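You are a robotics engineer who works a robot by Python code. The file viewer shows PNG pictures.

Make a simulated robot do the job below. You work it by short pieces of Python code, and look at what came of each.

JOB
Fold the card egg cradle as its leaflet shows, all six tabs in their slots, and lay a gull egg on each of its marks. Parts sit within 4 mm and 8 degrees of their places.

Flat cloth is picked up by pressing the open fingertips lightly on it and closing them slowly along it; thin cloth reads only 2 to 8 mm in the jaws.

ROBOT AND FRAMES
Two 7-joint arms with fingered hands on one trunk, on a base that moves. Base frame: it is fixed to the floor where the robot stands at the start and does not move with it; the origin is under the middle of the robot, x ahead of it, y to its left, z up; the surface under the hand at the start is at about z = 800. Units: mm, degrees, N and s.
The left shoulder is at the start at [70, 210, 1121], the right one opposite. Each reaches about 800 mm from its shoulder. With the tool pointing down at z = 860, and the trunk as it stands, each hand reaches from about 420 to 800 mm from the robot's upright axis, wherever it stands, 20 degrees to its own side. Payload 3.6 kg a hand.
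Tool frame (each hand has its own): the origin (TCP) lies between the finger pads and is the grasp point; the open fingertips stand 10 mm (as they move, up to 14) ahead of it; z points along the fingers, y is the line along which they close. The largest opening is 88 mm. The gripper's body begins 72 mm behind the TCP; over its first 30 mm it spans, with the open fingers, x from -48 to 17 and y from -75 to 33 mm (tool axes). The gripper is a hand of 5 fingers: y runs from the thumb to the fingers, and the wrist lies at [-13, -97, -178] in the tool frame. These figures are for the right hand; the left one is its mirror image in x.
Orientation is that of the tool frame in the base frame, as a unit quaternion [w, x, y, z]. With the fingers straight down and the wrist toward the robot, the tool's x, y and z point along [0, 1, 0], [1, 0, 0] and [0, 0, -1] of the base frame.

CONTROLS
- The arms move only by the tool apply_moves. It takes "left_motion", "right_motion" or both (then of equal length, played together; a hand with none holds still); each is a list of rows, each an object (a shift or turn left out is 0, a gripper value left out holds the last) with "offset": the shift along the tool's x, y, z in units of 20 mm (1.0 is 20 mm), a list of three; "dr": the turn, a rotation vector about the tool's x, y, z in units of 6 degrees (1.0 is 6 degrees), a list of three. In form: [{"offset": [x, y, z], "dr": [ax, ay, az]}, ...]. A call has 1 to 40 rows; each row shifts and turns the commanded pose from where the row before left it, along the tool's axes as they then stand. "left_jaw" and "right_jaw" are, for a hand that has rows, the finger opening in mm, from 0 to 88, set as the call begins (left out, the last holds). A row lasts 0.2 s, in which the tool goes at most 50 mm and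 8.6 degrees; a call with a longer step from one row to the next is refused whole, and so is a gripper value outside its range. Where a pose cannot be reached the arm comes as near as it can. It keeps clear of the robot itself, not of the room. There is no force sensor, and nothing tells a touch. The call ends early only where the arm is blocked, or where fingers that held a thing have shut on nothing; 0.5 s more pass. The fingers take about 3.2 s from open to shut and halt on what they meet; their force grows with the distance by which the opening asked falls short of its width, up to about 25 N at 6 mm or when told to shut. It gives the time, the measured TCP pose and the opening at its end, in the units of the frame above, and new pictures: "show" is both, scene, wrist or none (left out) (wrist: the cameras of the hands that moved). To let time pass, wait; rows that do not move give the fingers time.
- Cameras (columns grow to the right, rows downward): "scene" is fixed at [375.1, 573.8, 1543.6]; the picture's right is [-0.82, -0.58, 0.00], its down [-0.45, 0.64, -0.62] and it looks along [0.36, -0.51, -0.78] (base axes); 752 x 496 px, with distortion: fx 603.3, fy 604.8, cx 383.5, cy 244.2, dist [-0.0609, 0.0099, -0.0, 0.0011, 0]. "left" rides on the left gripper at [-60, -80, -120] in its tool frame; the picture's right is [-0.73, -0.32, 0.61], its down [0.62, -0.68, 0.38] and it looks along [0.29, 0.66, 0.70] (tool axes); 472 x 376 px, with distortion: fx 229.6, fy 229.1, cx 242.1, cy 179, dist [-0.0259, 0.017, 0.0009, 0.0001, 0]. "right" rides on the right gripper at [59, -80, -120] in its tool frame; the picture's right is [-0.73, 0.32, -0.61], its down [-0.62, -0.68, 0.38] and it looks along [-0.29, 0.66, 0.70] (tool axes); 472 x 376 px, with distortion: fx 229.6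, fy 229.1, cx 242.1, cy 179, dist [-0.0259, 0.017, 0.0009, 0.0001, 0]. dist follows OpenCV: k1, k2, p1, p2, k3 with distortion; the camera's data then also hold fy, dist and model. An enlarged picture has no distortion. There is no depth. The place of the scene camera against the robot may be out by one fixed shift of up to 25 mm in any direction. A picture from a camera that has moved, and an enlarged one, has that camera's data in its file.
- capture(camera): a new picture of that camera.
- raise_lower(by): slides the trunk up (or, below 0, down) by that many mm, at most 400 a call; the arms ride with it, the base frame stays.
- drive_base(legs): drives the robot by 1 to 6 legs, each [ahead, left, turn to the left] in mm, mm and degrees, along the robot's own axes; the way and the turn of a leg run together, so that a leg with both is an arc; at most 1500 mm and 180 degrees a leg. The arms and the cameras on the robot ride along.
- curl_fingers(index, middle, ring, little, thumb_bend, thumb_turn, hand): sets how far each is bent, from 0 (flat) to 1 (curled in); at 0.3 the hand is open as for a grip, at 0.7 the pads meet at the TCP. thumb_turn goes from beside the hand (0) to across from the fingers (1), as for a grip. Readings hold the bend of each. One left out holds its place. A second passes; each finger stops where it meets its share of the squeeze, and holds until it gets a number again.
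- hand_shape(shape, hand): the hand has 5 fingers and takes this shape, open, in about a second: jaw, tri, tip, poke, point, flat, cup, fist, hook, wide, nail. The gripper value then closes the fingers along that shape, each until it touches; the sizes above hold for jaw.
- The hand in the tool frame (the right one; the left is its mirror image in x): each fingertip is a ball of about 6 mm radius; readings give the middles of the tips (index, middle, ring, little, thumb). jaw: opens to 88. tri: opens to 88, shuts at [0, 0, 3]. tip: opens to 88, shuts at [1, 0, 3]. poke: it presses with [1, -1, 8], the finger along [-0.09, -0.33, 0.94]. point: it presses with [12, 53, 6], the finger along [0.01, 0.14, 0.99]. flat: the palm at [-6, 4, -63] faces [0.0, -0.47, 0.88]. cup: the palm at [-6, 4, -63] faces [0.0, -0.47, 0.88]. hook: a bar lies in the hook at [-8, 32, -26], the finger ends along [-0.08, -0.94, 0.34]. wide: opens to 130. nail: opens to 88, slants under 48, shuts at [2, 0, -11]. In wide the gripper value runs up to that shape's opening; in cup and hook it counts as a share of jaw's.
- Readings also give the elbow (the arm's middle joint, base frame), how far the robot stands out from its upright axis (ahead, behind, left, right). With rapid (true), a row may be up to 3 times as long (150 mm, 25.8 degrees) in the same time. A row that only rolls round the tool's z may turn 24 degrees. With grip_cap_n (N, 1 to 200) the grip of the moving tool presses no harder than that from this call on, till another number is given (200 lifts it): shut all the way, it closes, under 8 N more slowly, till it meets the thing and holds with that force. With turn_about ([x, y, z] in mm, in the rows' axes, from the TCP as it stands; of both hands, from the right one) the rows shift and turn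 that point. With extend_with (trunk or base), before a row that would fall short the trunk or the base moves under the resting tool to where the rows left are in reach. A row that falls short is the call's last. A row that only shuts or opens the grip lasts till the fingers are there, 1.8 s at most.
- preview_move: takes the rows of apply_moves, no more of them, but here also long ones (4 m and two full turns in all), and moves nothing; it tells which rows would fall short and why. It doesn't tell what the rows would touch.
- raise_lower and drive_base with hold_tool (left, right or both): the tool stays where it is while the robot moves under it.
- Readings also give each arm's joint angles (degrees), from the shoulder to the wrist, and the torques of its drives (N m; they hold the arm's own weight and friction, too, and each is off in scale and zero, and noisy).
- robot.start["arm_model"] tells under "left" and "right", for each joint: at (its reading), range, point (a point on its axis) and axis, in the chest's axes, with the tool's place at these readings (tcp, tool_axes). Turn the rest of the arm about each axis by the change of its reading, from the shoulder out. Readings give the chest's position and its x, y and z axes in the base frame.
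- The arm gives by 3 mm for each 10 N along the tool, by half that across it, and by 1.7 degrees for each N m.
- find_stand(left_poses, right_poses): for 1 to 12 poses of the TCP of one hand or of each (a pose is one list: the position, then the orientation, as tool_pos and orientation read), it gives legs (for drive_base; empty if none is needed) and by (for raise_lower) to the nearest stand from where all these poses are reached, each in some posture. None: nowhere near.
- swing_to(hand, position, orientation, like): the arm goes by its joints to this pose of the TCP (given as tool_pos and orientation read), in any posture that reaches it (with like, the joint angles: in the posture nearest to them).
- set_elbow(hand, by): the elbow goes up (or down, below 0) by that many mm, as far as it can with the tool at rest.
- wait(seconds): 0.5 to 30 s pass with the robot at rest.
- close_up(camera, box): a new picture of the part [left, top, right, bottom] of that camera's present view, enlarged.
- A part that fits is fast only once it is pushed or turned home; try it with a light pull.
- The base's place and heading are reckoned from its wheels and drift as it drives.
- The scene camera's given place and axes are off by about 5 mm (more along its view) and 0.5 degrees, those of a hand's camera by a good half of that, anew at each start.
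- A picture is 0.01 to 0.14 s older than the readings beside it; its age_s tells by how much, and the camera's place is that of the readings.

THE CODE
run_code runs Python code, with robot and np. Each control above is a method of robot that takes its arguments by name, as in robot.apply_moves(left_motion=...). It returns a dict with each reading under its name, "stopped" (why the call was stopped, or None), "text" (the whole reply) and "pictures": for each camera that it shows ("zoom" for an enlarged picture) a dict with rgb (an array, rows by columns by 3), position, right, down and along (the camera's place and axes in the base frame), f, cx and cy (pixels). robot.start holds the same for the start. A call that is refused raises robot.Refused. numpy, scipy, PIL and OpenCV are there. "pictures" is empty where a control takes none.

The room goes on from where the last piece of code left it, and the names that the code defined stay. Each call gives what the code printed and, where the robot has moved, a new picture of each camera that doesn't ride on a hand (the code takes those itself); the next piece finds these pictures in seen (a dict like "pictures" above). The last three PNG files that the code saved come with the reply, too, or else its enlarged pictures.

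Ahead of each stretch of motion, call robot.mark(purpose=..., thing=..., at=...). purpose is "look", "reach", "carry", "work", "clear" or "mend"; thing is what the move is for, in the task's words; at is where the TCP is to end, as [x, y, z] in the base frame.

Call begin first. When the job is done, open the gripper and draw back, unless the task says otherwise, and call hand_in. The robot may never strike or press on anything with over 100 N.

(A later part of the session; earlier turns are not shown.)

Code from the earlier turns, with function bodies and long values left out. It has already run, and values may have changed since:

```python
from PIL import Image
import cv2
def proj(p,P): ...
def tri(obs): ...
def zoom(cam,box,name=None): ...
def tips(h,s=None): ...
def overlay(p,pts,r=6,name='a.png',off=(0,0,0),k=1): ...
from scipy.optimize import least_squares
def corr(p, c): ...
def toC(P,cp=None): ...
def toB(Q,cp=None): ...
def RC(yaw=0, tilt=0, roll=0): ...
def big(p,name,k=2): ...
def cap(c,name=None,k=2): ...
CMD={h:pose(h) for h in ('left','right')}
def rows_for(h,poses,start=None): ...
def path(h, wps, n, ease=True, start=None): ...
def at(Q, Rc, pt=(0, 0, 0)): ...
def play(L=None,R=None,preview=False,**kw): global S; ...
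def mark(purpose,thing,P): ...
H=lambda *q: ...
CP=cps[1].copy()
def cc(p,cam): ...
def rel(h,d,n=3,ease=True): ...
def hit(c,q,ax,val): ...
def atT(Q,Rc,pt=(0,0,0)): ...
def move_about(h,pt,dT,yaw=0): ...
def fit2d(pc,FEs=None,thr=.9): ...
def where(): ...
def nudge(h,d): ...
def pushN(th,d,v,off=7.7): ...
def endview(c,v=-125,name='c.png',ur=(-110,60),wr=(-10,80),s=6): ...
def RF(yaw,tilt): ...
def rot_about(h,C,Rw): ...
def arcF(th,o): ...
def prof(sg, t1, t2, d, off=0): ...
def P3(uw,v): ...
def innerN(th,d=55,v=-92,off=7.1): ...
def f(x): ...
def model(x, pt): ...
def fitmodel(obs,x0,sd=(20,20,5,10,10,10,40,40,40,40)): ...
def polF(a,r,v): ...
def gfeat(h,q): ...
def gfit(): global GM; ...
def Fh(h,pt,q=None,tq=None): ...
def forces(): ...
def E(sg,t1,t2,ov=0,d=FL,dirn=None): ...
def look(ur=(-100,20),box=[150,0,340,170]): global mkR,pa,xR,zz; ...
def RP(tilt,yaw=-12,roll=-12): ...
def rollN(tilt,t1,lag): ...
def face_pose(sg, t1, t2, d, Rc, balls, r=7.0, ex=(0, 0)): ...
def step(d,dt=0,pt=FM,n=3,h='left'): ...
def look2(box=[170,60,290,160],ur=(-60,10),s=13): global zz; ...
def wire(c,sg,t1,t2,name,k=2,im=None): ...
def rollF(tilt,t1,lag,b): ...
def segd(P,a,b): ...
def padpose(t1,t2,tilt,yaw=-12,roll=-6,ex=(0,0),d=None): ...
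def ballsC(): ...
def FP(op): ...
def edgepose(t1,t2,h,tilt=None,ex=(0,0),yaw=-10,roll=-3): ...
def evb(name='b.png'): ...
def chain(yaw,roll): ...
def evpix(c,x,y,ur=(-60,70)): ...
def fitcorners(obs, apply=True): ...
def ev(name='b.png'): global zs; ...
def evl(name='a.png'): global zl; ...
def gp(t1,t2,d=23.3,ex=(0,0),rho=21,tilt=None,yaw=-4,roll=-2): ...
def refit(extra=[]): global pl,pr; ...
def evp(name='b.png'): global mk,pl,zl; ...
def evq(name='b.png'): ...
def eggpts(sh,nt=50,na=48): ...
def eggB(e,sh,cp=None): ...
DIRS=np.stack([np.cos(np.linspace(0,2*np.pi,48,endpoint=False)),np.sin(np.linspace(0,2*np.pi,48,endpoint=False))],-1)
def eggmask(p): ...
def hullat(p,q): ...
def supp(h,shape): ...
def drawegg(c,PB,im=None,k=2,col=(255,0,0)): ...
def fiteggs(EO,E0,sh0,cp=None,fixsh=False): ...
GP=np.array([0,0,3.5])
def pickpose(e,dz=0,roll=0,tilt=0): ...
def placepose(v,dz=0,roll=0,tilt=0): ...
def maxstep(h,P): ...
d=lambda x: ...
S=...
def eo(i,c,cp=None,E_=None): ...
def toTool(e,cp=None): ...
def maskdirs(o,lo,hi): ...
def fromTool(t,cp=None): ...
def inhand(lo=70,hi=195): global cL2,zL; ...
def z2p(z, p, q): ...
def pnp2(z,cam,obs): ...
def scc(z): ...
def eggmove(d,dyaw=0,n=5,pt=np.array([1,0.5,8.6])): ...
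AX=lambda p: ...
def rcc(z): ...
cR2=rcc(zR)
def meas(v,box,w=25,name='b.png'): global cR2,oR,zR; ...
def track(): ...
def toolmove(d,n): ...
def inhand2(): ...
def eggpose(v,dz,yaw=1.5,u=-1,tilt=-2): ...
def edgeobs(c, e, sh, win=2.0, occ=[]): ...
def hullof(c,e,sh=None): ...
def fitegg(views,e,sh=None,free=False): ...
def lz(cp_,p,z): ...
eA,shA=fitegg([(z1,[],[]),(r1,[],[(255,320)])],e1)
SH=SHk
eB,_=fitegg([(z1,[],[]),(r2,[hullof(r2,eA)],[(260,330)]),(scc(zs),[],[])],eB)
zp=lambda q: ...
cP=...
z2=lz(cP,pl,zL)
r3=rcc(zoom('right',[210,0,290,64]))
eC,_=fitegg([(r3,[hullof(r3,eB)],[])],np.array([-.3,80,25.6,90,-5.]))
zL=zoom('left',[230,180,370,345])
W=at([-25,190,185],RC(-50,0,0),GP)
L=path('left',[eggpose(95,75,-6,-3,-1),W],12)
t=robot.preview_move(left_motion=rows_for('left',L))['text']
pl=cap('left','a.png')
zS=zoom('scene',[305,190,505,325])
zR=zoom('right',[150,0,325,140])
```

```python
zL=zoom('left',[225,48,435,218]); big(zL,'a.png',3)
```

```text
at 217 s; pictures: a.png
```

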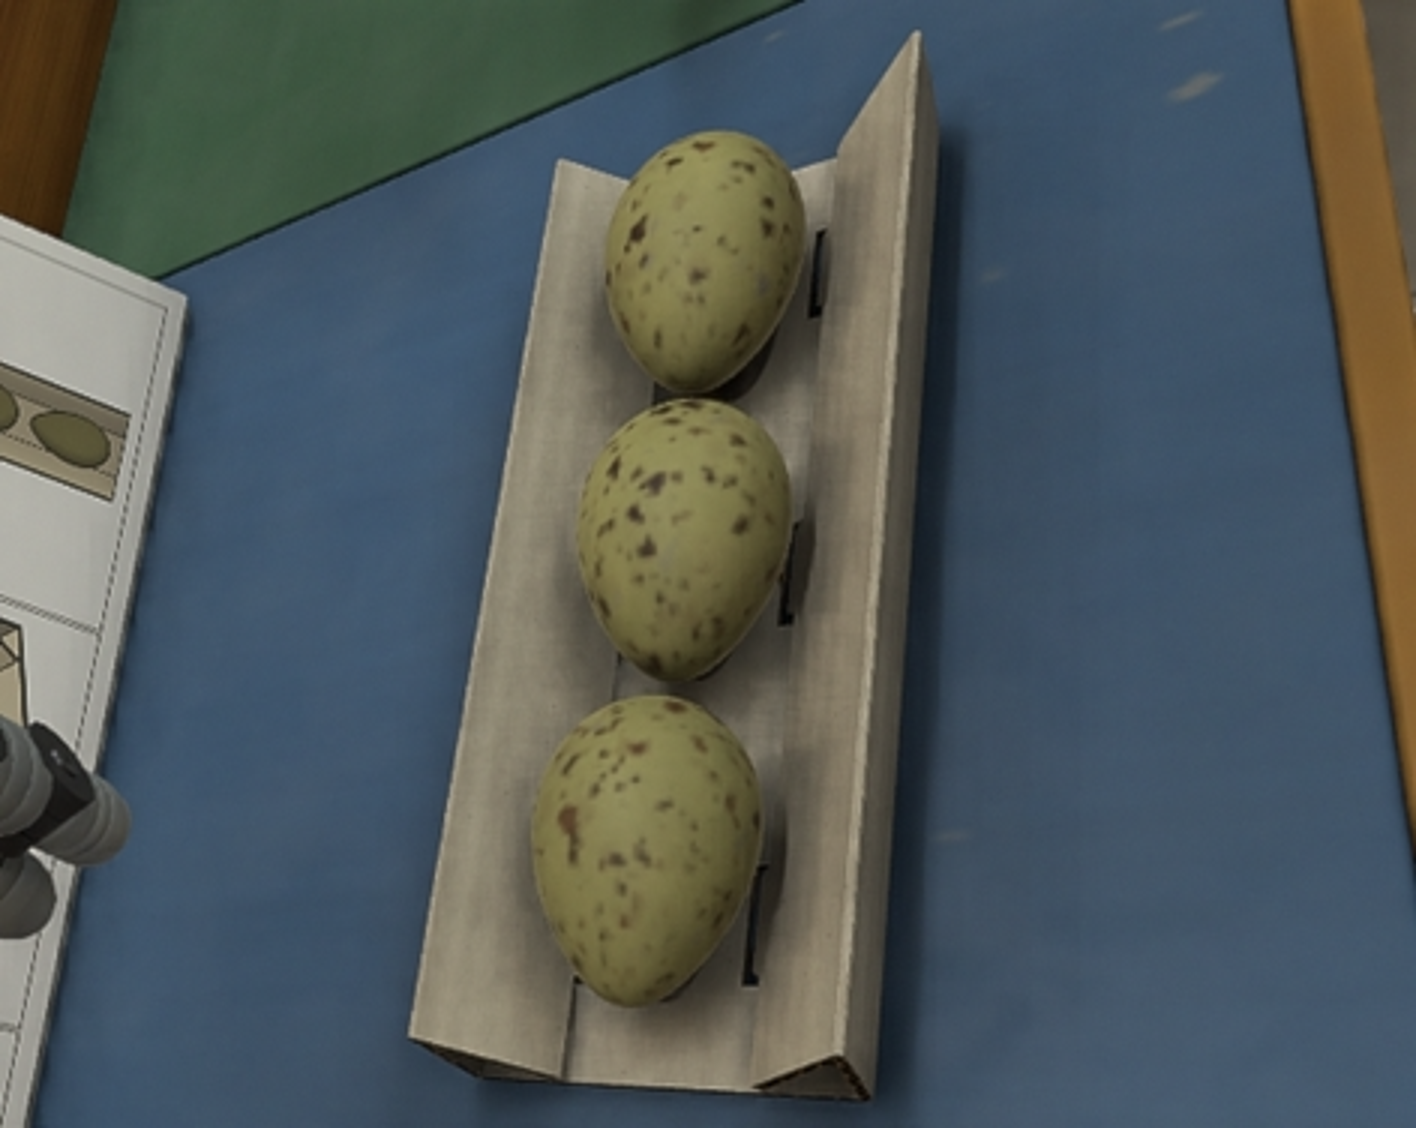

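```python
T3=lambda x,y:((x+.5)/3-.5,(y+.5)/3-.5)
OB={'scene':[('s',-1,-1,H(1162,362)),('s',-1,1,H(1063,418)),('s',0,-1,H(840,542)),('s',0,1,H(735,601)),('s',1,-1,H(496,734)),('s',1,1,H(382,797)),('r',1,-1,H(1086,62)),('r',1,1,H(123,567)),('r',-1,1,H(357,868)),('r',-1,-1,H(1343,313)),('h',-1,1,H(356,946)),('h',1,1,H(139,662))],
'left':[('s',-1,-1,T3(817,232)),('s',-1,1,T3(808,318)),('s',0,1,T3(778,625)),('s',1,-1,T3(755,866)),('s',1,1,T3(743,984)),('r',1,-1,T3(560,159)),('r',1,1,T3(411,1037)),('r',-1,1,T3(840,1056)),('r',-1,-1,T3(917,31)),('h',-1,1,T3(871,1102))],
'right':[('s',-1,-1,H(277,528)),('s',-1,1,H(307,465)),('s',0,-1,H(362,348)),('f',-1,-1,H(392,611)),('r',-1,-1,H(196,404)),('r',1,-1,H(544,672)),('r',1,1,H(637,219)),('r',-1,1,H(435,17)),('h',-1,-1,H(138,516)),('h',1,-1,H(455,740))]}
Z={'scene':cc(zS,'scene'),'left':cc(zL,'left'),'right':cc(zR,'right')}
g0=np.array([16.1,87.9,13.8,43.3,44,31.7,125,42.8]); gs=np.array([.3,.05,.3,1,1,1,.5,.7])
def gpnt(k,a,b,g):
    return {'s':(-g[0],a*g[1]+b*g[2],2),'f':(g[0],a*g[1]+b*g[2],2),'r':(g[3] if a>0 else -g[4],b*g[6],g[5]),'h':(a*g[7],b*g[6],0.1)}[k]
def f(x):
    r=[]
    for i,cam in enumerate(Z):
        c=corr(Z[cam],x[6*i:6*i+6]); P=toB(np.array([gpnt(*o_[:3],x[18:]) for o_ in OB[cam]],float)); zz=(P-c['position'])@c['along']
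        r+=list(((proj(c,P)-np.array([o_[3] for o_ in OB[cam]]))*zz[:,None]/c['f']/.25).ravel())
    n=len(r)
    for i in range(3): r+=list(x[6*i:6*i+3]/3)+list(x[6*i+3:6*i+6]/.5)
    return np.r_[r,(x[18:]-g0)/gs]
s=least_squares(f,np.r_[np.zeros(18),g0],loss='soft_l1',f_scale=2); print(s.x[18:],np.abs(s.fun[:-26]).max()*.25,np.sqrt((s.fun[:-26]**2).mean())*.25)
C={cam:corr(Z[cam],s.x[6*i:6*i+6]) for i,cam in enumerate(Z)}; ZZ={'scene':zS,'left':zL,'right':zR}
def eggzoom(cam,e):
    p=cap(cam); q=proj(lz(C[cam],ZZ[cam],p),eggB(e,SH,CP)); m=q.mean(0); hw=max(np.ptp(q[:,0])*.65,np.ptp(q[:,1])*.65*1.4,40); hh=hw/1.4
    return lz(C[cam],ZZ[cam],zoom(cam,[int(m[0]-hw),max(0,int(m[1]-hh)),int(m[0]+hw),int(m[1]+hh)]))
import io,contextlib
EF=[]; ims=[]
for i,e in enumerate([eA,eB,np.array([-1,79.5,25.5,90,-4.])]):
    V=[eggzoom(cam,e) for cam in Z]
    views=[(V[0],[],[]),(V[1],[],[]),(V[2],[hullof(V[2],EF[-1])] if i else [],[(258,335)] if i<2 else [])]
    with contextlib.redirect_stdout(io.StringIO()): e_,sh=fitegg(views,e,free=True)
    EF.append(e_); print(i,e_,sh,'offset',np.hypot(e_[0],e_[1]-(i-1)*79.9))
    ims.append(np.hstack([cv2.resize(drawegg(v,eggB(e_,sh,CP),k=1),(472,340),interpolation=cv2.INTER_AREA) for v in V]))
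Image.fromarray(np.vstack(ims)).save('a.png'); where()
```

```text
[ 16.13  87.9   13.74  44.    44.24  31.07 124.91  42.18] 0.35150092955850804 0.13218493434306086
0 [  3.31 -78.86  24.29  90.66  -3.5 ] [68.27 46.23  0.18 -0.05] offset 3.472731550446869
1 [-0.33  2.28 24.7  90.79 -4.46] [68.51 46.42  0.19 -0.09] offset 2.3064059221012716
2 [-0.05 79.37 24.46 88.22 -4.99] [68.45 46.57  0.19 -0.09] offset 0.5336424962261378
card in table frame [-28.44 -20.92   0.  ] -3.720744823832703
at 221 s; pictures: a.png
```

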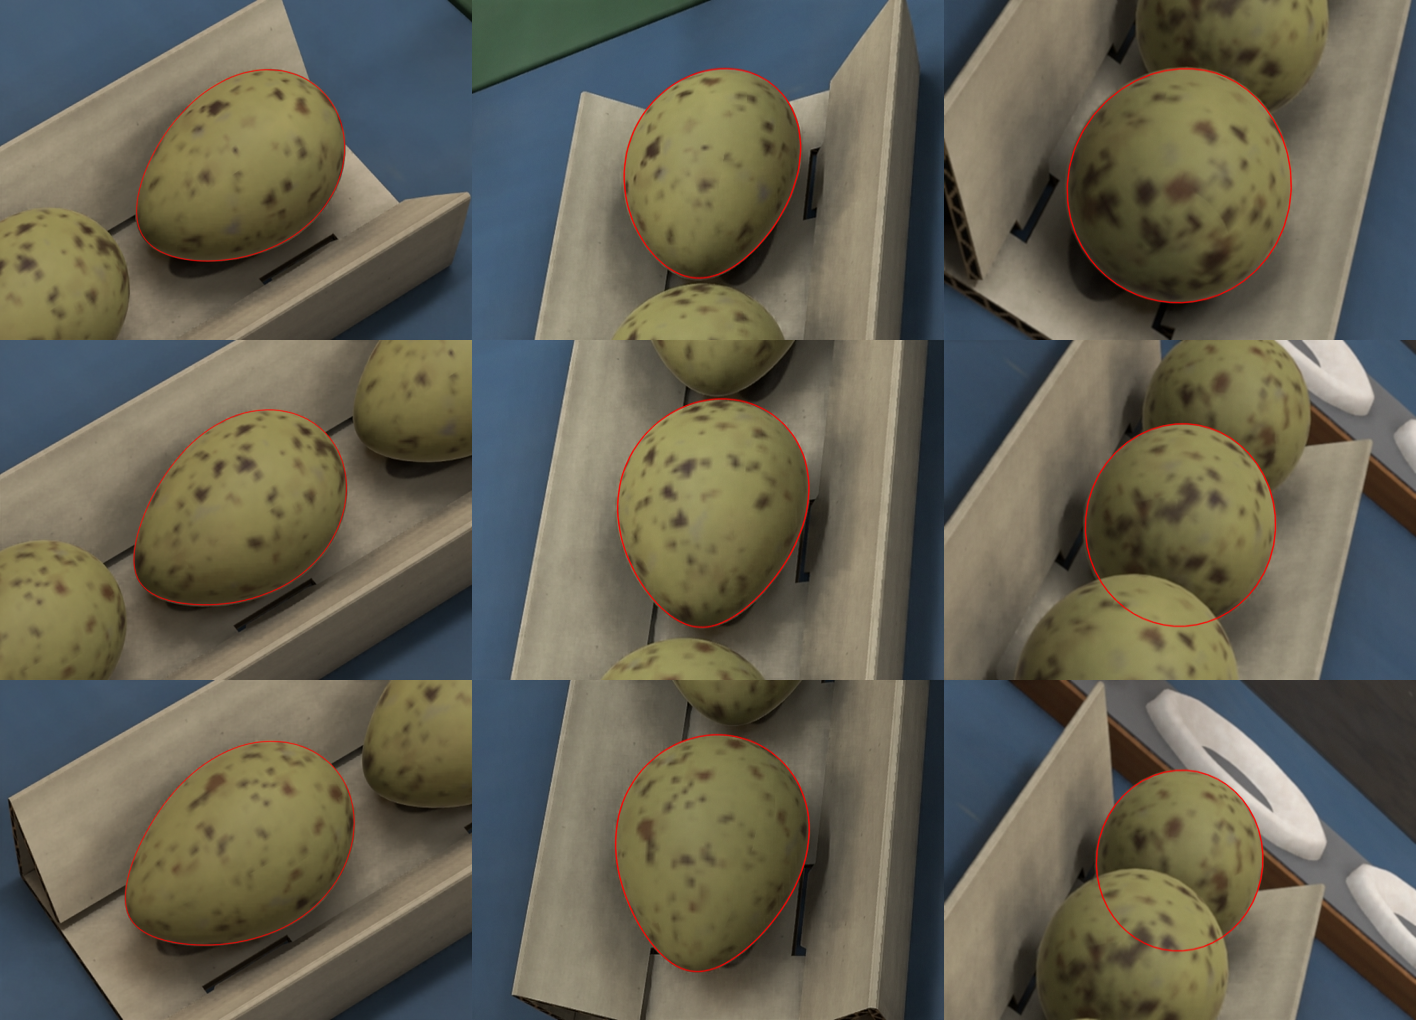

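```python
z=zoom('right',[170,45,270,125]); old=cR2['rgb']
g0_,g1_=[cv2.cvtColor(x,cv2.COLOR_RGB2GRAY) for x in (old,z['rgb'])]
for nm,(x,y) in [('egg',(262,200)),('egg2',(290,250)),('slot',(149,240)),('hinge',(36,232))]:
    r=cv2.matchTemplate(g1_[y-30:y+31,x-30:x+31],g0_[y-20:y+21,x-20:x+21],cv2.TM_CCOEFF_NORMED); a,b=np.unravel_index(r.argmax(),r.shape); sp=lambda x,y,z:0.5*(x-z)/(x-2*y+z)
    print(nm,r.max(),b-10+sp(*r[a,b-1:b+2]),a-10+sp(*r[a-1:a+2,b]))
RT=np.array(S['right_fingertips'][0],float); print(RT,toC(CMD['right'][0]+CMD['right'][1]@RT),toC(tips('right')[0]))
P=tips('right')[0]; ims=[]; TV=[]
for cam in ('scene','left'):
    p=cap(cam); m=proj(lz(C[cam],ZZ[cam],p),np.array([P]))[0]; v=lz(C[cam],ZZ[cam],zoom(cam,[int(m[0]-30),max(0,int(m[1]-20)),int(m[0]+30),int(m[1]+22)])); TV.append(v)
    overlay(v,[P],5.85,'a.png' if cam=='scene' else 'b.png')
```

```text
egg 0.9931551 -0.9874994298443198 3.028770424425602
egg2 0.9943688 -1.1515782326459885 2.7950220704078674
slot 0.98352575 -1.1547457873821259 2.7180778682231903
hinge 0.98080057 -1.3825479447841644 3.0791933089494705
[  9.   79.8 -18.1] [  32.89 -188.03   82.92] [  34.93 -189.17   83.22]
at 224 s; pictures: a.png, b.png
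```

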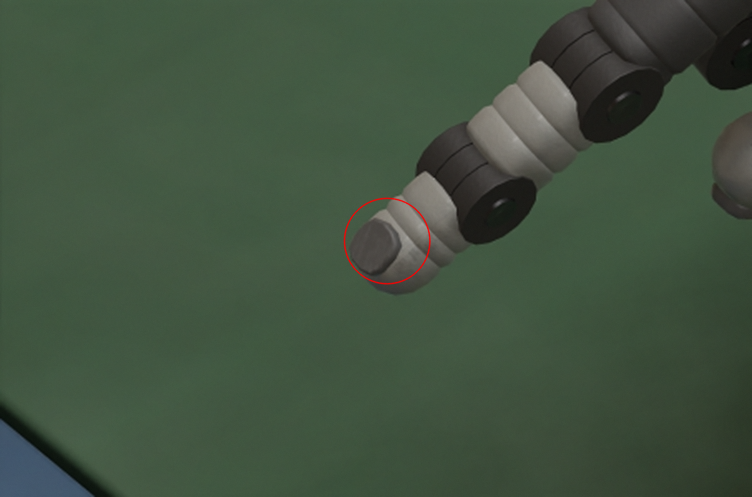

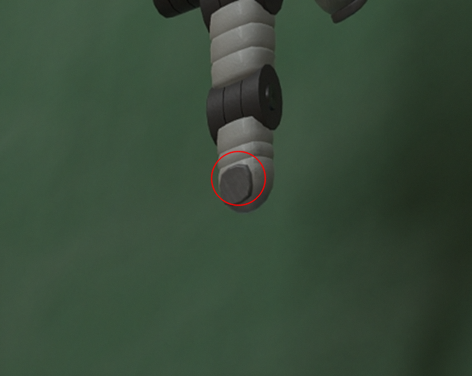

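```python
X,r=tri([(TV[0],397,250),(TV[1],244,185)]); print(toC(X),r)
W1=at([36,-104,66],RC(78,6,0),RT); W2=at([34.2,-81.5,38.5],RC(79,9,0),RT)
print(toC(W2[0]+W2[1]@np.array([14.9,26.4,-22.2])))
Rr=path('right',[W1,W2],10)
t=robot.preview_move(right_motion=rows_for('right',Rr))['text']; print(t[:100])
if t.startswith('every'):
    mark('mend','first gull egg, onto the centre of its mark',W2[0])
    play(None,Rr)
    P=tips('right')[0]; TV=[]
    for cam in ('scene','left'):
        p=cap(cam); m=proj(lz(C[cam],ZZ[cam],p),toB([[15,-85,30]]))[0]; v=lz(C[cam],ZZ[cam],zoom(cam,[int(m[0]-48),max(0,int(m[1]-34)),int(m[0]+48),int(m[1]+34)])); TV.append(v)
        k=1 if cam=='scene' else 2
        Image.fromarray(drawegg(v,eggB(EF[0],SH,CP),overlay(v,[P],5.85,None,k=k),k=k)).save('a.png' if cam=='scene' else 'b.png')
    zr=zoom('right',[190,60,320,165]); big(zr,'c.png',2)
```

```text
[  35.61 -192.2    79.17] [0.1, 0.1]
[  18.47 -131.52   50.9 ]
every row is in reach
right fingertips at the last pose, as now bent (base frame): [[658.0, -6.0, 83
left tcp [-23.38 187.   189.1 ] err [ 1.62 -3.    0.6 ] rot [ 0.28  0.4  -0.1 ] w 79.6
   idx [  4.07 143.71 186.7 ] [-6.9, 50.8, 2.1] thb [-57.   226.16 188.15] [-0.5, -51.6, 1.2]
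   q [108.2, 72.3, -115.1, 124.6, 91.9, -43.7, -3.7] tq [8.83, -2.72, 4.93, 0.11, -0.01, 0.45, 0.05]
right tcp [  27.46 -163.59   33.4 ] err [ 0.   -0.23  0.29] rot [ 0.02 -0.18  0.07] w 38.8
   idx [ 34.24 -81.73  38.74] [9.0, 79.8, -18.1] thb [  18.43 -131.72   51.14] [14.9, 26.4, -22.2]
   q [79.7, 49.2, -107.1, 102.0, 90.2, -41.2, -26.4] tq [11.09, 0.21, 5.12, 1.41, 0.29, 0.39, 0.08]
at 230 s; pictures: scene, a.png, b.png, c.png
```

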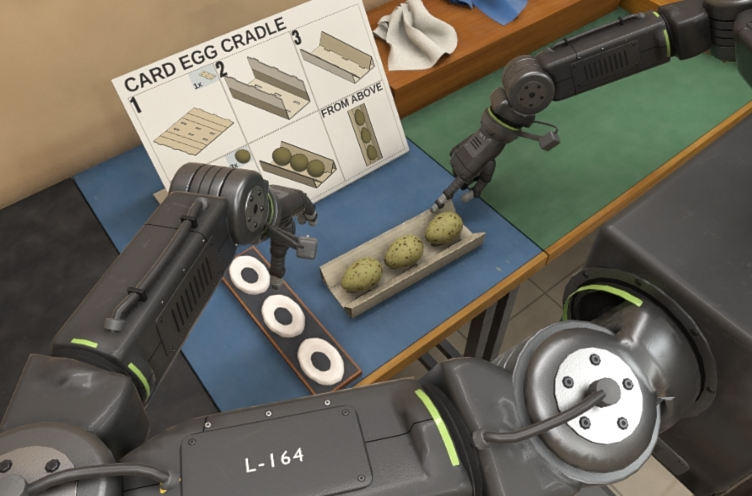

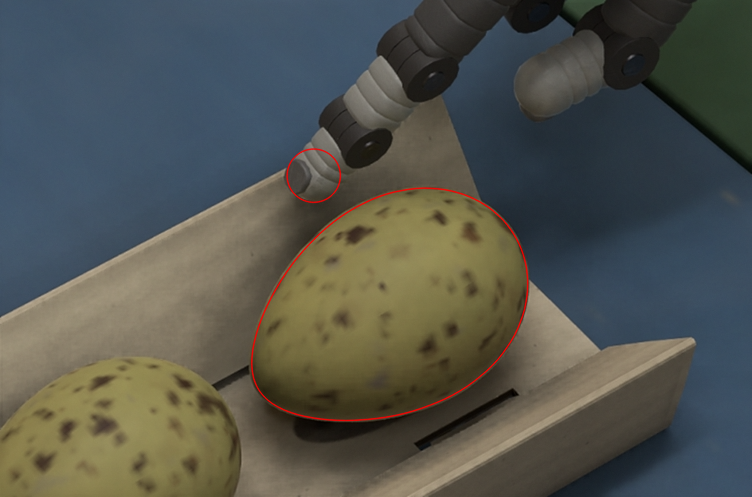

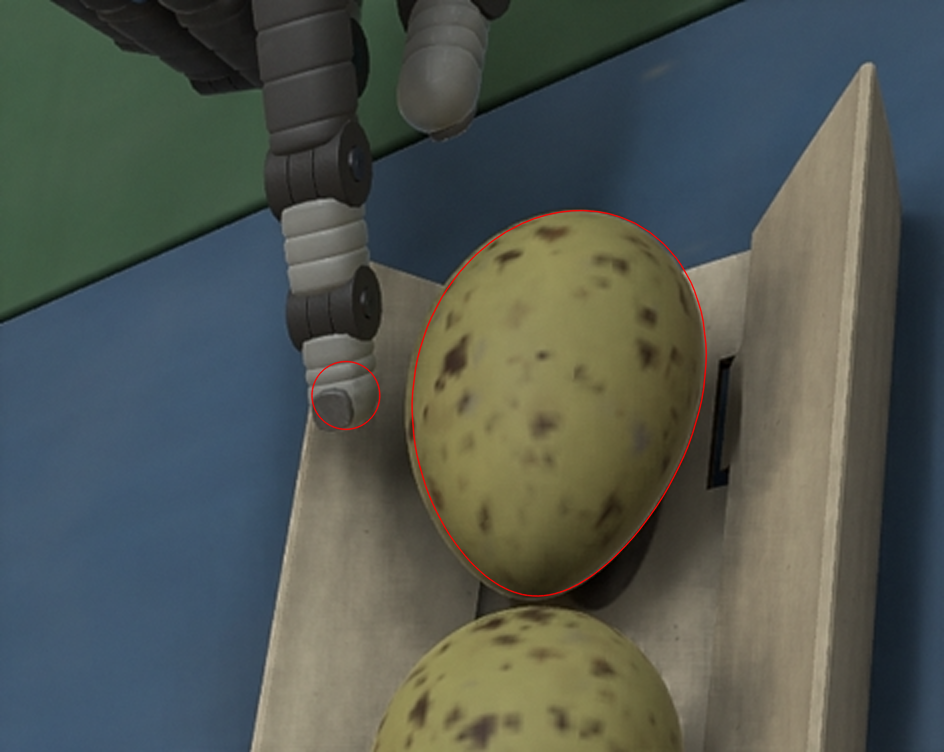

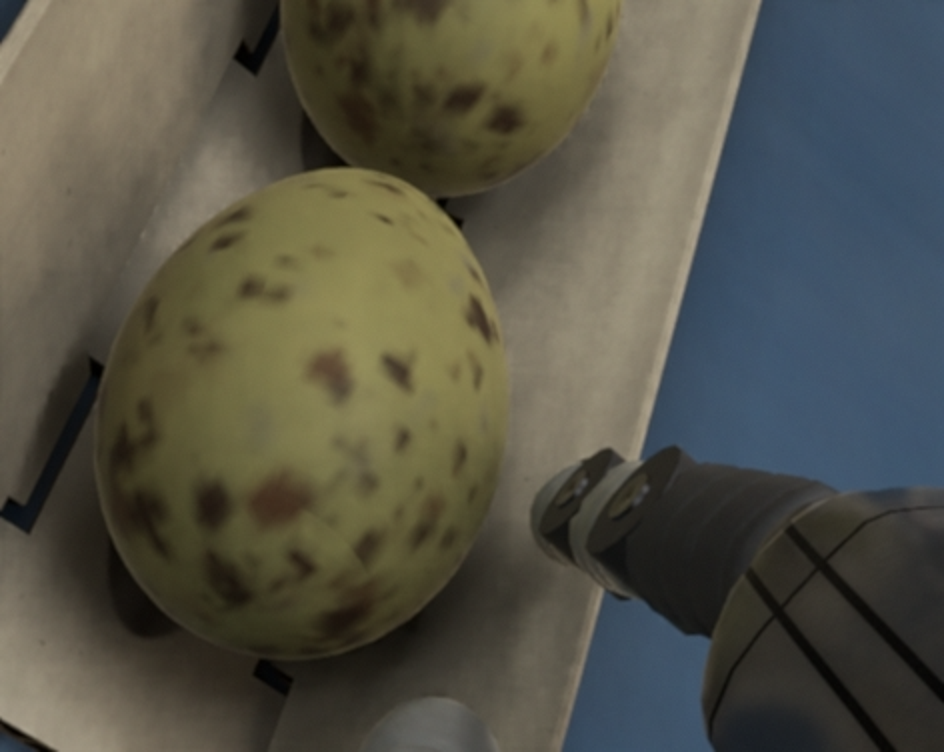

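```python
p,R=CMD['right']; d=lambda x: toB(x)-toB([0,0,0])
Rr=[(p+d(x),R) for x in ([-1,0,-3],[-2.5,0,-5.2],[-3.7,0,-5.2],[-4.9,-.2,-4.5],[-6,-.4,-3.7],[-6.8,-.5,-3.2],[-7.2,-.5,-2.9])]
mark('mend','first gull egg, onto the centre of its mark',Rr[-1][0])
play(None,Rr)
v=eggzoom('scene',EF[0]); 
def fitfix(v,e):
    e=np.array(e,float)
    for win in (5,3,1.8):
        o_=maskdirs(edgeobs(v,e,SH,win),215,262); s_,ok=o_[2]; Zs=(toB(e[:3])-v['position'])@v['along']/v['f']
        f=lambda x: (((proj(v,eggB([x[0],x[1],e[2],x[2],e[4]],SH,CP))@DIRS.T).max(0)-s_)*Zs/.3)[ok]
        x=least_squares(f,e[[0,1,3]],loss='soft_l1').x; e[[0,1,3]]=x
    return e
print('before',fitfix(TV[0],EF[0])); en=fitfix(v,EF[0]-[2.5,0,0,0,0]); print('now',en)
Image.fromarray(drawegg(v,eggB(en,SH,CP),k=1)).save('a.png'); zr=zoom('right',[190,60,320,165]); big(zr,'c.png',2)
```

```text
left tcp [-23.47 186.96 189.1 ] err [ 1.53 -3.04  0.6 ] rot [ 0.28  0.4  -0.1 ] w 79.6
   idx [  3.97 143.68 186.7 ] [-6.9, 50.8, 2.1] thb [-57.09 226.12 188.15] [-0.5, -51.6, 1.2]
   q [108.2, 72.3, -115.1, 124.6, 91.9, -43.7, -3.7] tq [8.94, -2.48, 4.82, 0.24, -0.01, 0.43, 0.05]
right tcp [  20.57 -163.76   32.  ] err [0.31 0.11 1.79] rot [-0.1  -0.15  0.03] w 38.8
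   idx [ 27.3  -81.9   37.51] [9.0, 79.8, -18.1] thb [  11.53 -131.93   49.81] [14.9, 26.4, -22.2]
   q [79.4, 50.0, -107.3, 103.6, 88.8, -40.8, -25.2] tq [11.34, 1.06, 5.25, 1.5, 0.27, 0.3, 0.08]
before [  3.37 -78.76  24.29  90.15  -3.5 ]
now [  0.55 -78.46  24.29  89.66  -3.5 ]
at 233 s; pictures: scene, a.png, c.png
```

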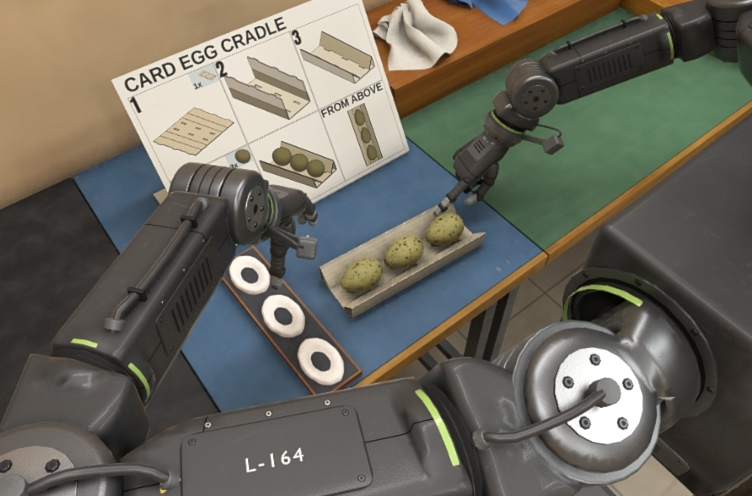

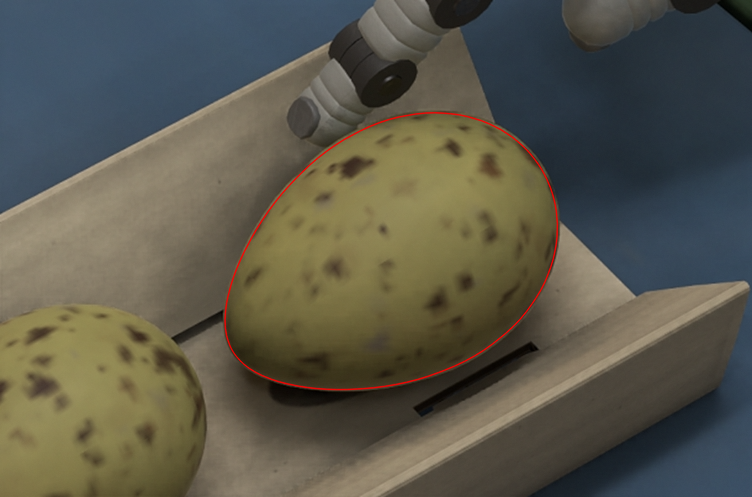

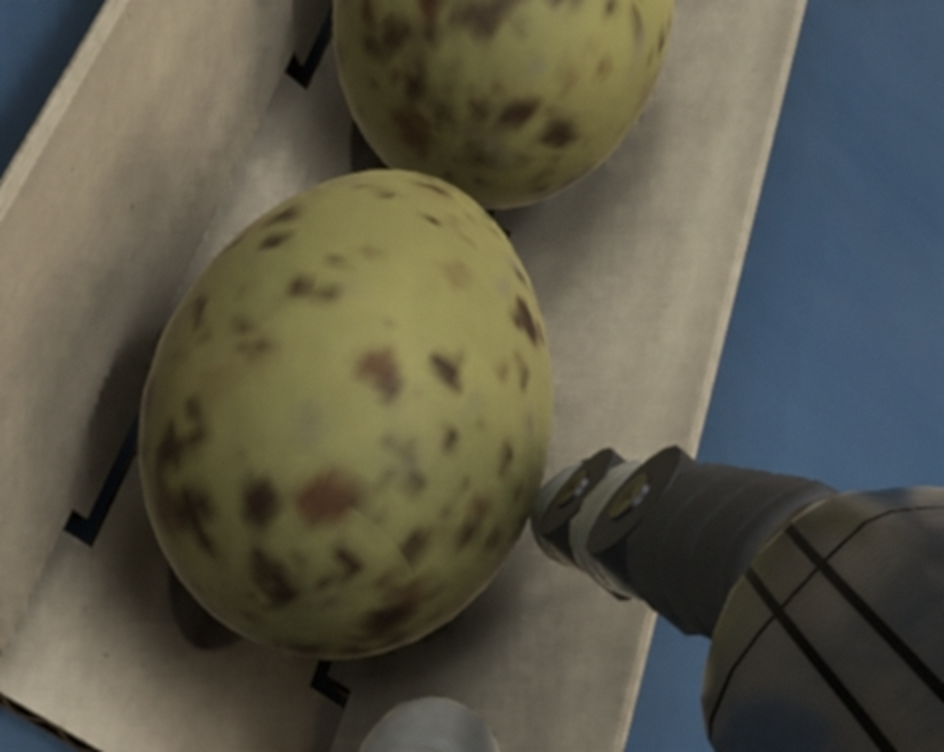

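```python
print(hit(v,(532,342),2,2),hit(v,(413,409),2,2),hit(v,(745,283),2,31.1))
print(hit(TV[0],(514,388),2,2),hit(TV[0],(414,444),2,2),hit(TV[0],(693,339),2,31.1))
```

```text
[ -16.51 -101.8     2.  ] [-16.62 -73.72   2.  ] [ -44.33 -124.59   31.1 ]
[ -16.34 -102.04    2.  ] [-16.38 -73.88   2.  ] [ -44.34 -124.89   31.1 ]
at 233 s; pictures: none, as the robot has not moved
```

```python
p,R=CMD['right']
W=at([15,-225,130],RC(76,-3,0),RT)
Rr=[(p+d([1.5,0,.8]),R),(p+d([4.5,0,4]),R)]
Rr+=path('right',[(p+d([8,-16,30]),R),W],10,start=Rr[-1])
mark('clear','egg cradle',W[0])
play(None,Rr)
for i in range(3):
    v=eggzoom('scene',EF[i]); en=fitfix(v,EF[i]-([2.5,0,0,0,0] if i==0 else 0)); print(i,en,'offset',np.hypot(en[0],en[1]-(i-1)*79.9))
z=zoom('scene',[305,190,505,325],'a.png'); zr=zoom('right',[160,10,325,142]); big(zr,'c.png',2)
```

```text
left tcp [-23.42 186.55 189.2 ] err [ 1.58 -3.45  0.7 ] rot [ 0.28  0.4  -0.1 ] w 79.6
   idx [  4.02 143.27 186.8 ] [-6.9, 50.8, 2.1] thb [-57.04 225.71 188.25] [-0.5, -51.6, 1.2]
   q [108.3, 72.2, -115.1, 124.5, 92.1, -43.8, -3.8] tq [9.26, -2.59, 4.94, 0.32, -0.05, 0.45, 0.09]
right tcp [   3.48 -305.34  106.3 ] err [-1.2  -1.75 -1.45] rot [ 0.14 -0.3   0.03] w 38.8
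   idx [  13.77 -226.68  128.31] [9.0, 79.8, -18.1] thb [  -4.96 -277.18  129.71] [14.9, 26.4, -22.2]
   q [78.4, 79.1, -97.2, 107.5, 117.9, -47.0, -61.2] tq [7.09, 1.93, 5.39, 0.67, 0.45, 0.16, 0.08]
0 [  0.62 -78.51  24.29  89.59  -3.5 ] offset 1.5193793604918715
1 [-0.49  2.26 24.7  90.63 -4.46] offset 2.310512529017458
2 [-0.28 79.39 24.46 87.98 -4.99] offset 0.5810996240541004
at 238 s; pictures: scene, a.png, c.png
```

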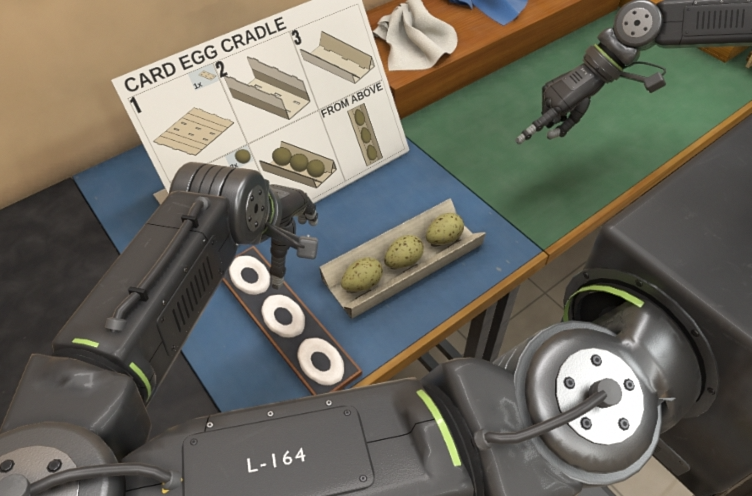

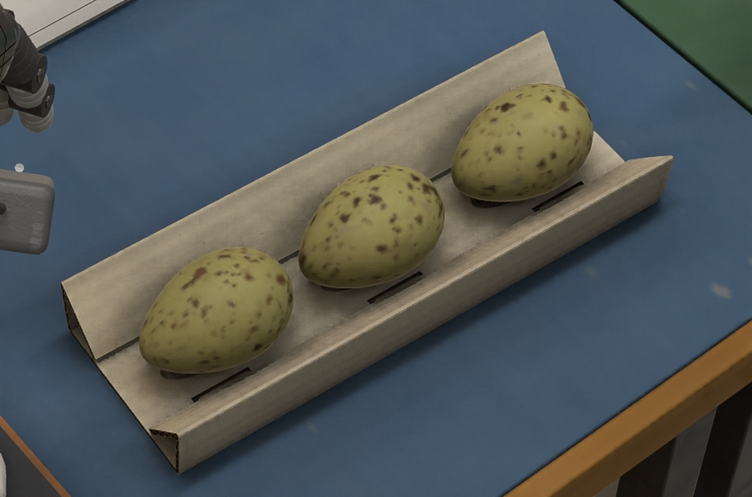

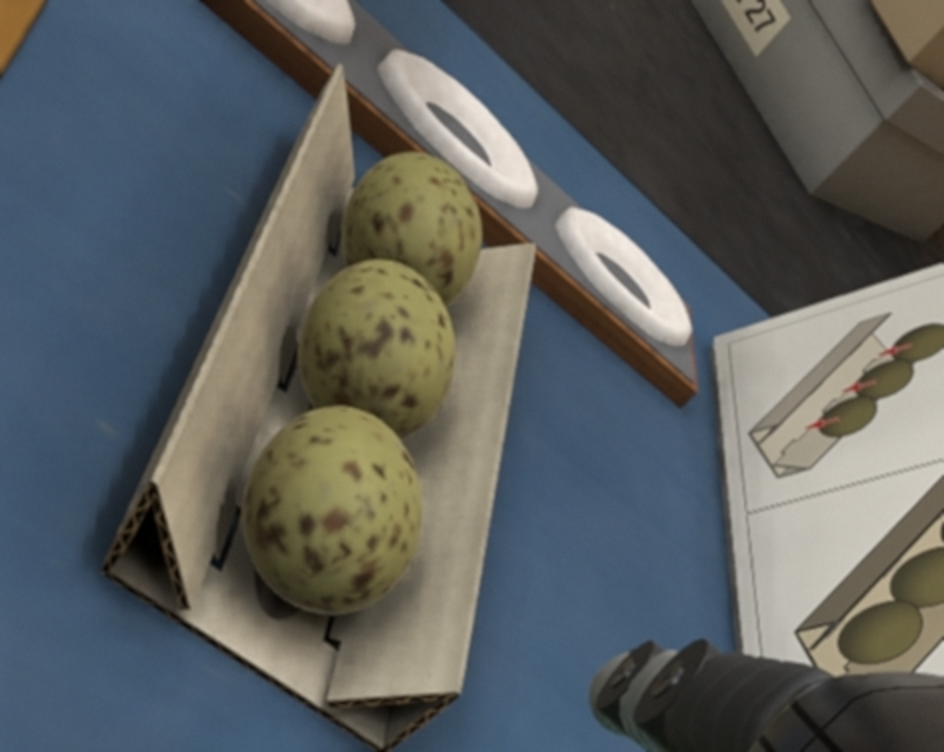

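```python
S=robot.hand_shape(shape='jaw',hand='right'); print(S['right_gripper_width'],S['left_gripper_width'])
for i in range(3):
    v=eggzoom('scene',EF[i]); en=fitfix(v,EF[i]-([2.5,0,0,0,0] if i==0 else 0)); print(i,en,'offset',np.hypot(en[0],en[1]-(i-1)*79.9))
z=zoom('scene',[305,190,505,325],'a.png')
```

```text
78.7 79.6
0 [  0.71 -78.61  24.29  89.63  -3.5 ] offset 1.475861079579958
1 [-0.45  2.25 24.7  90.62 -4.46] offset 2.295583982547063
2 [-0.19 79.38 24.46 87.87 -4.99] offset 0.5586071719821523
at 242 s; pictures: scene, a.png
```

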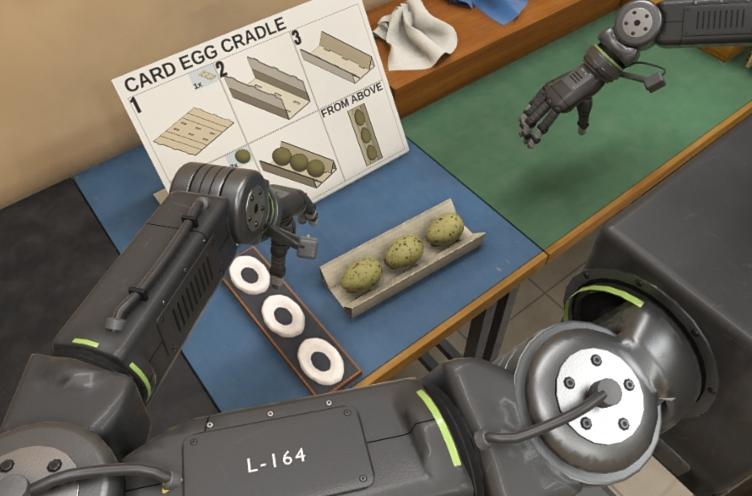

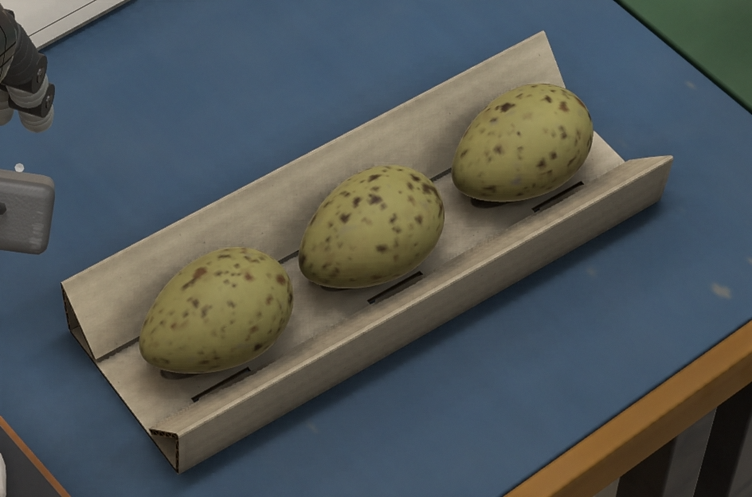

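Request:
hand_in()

```text
Handed in.
```

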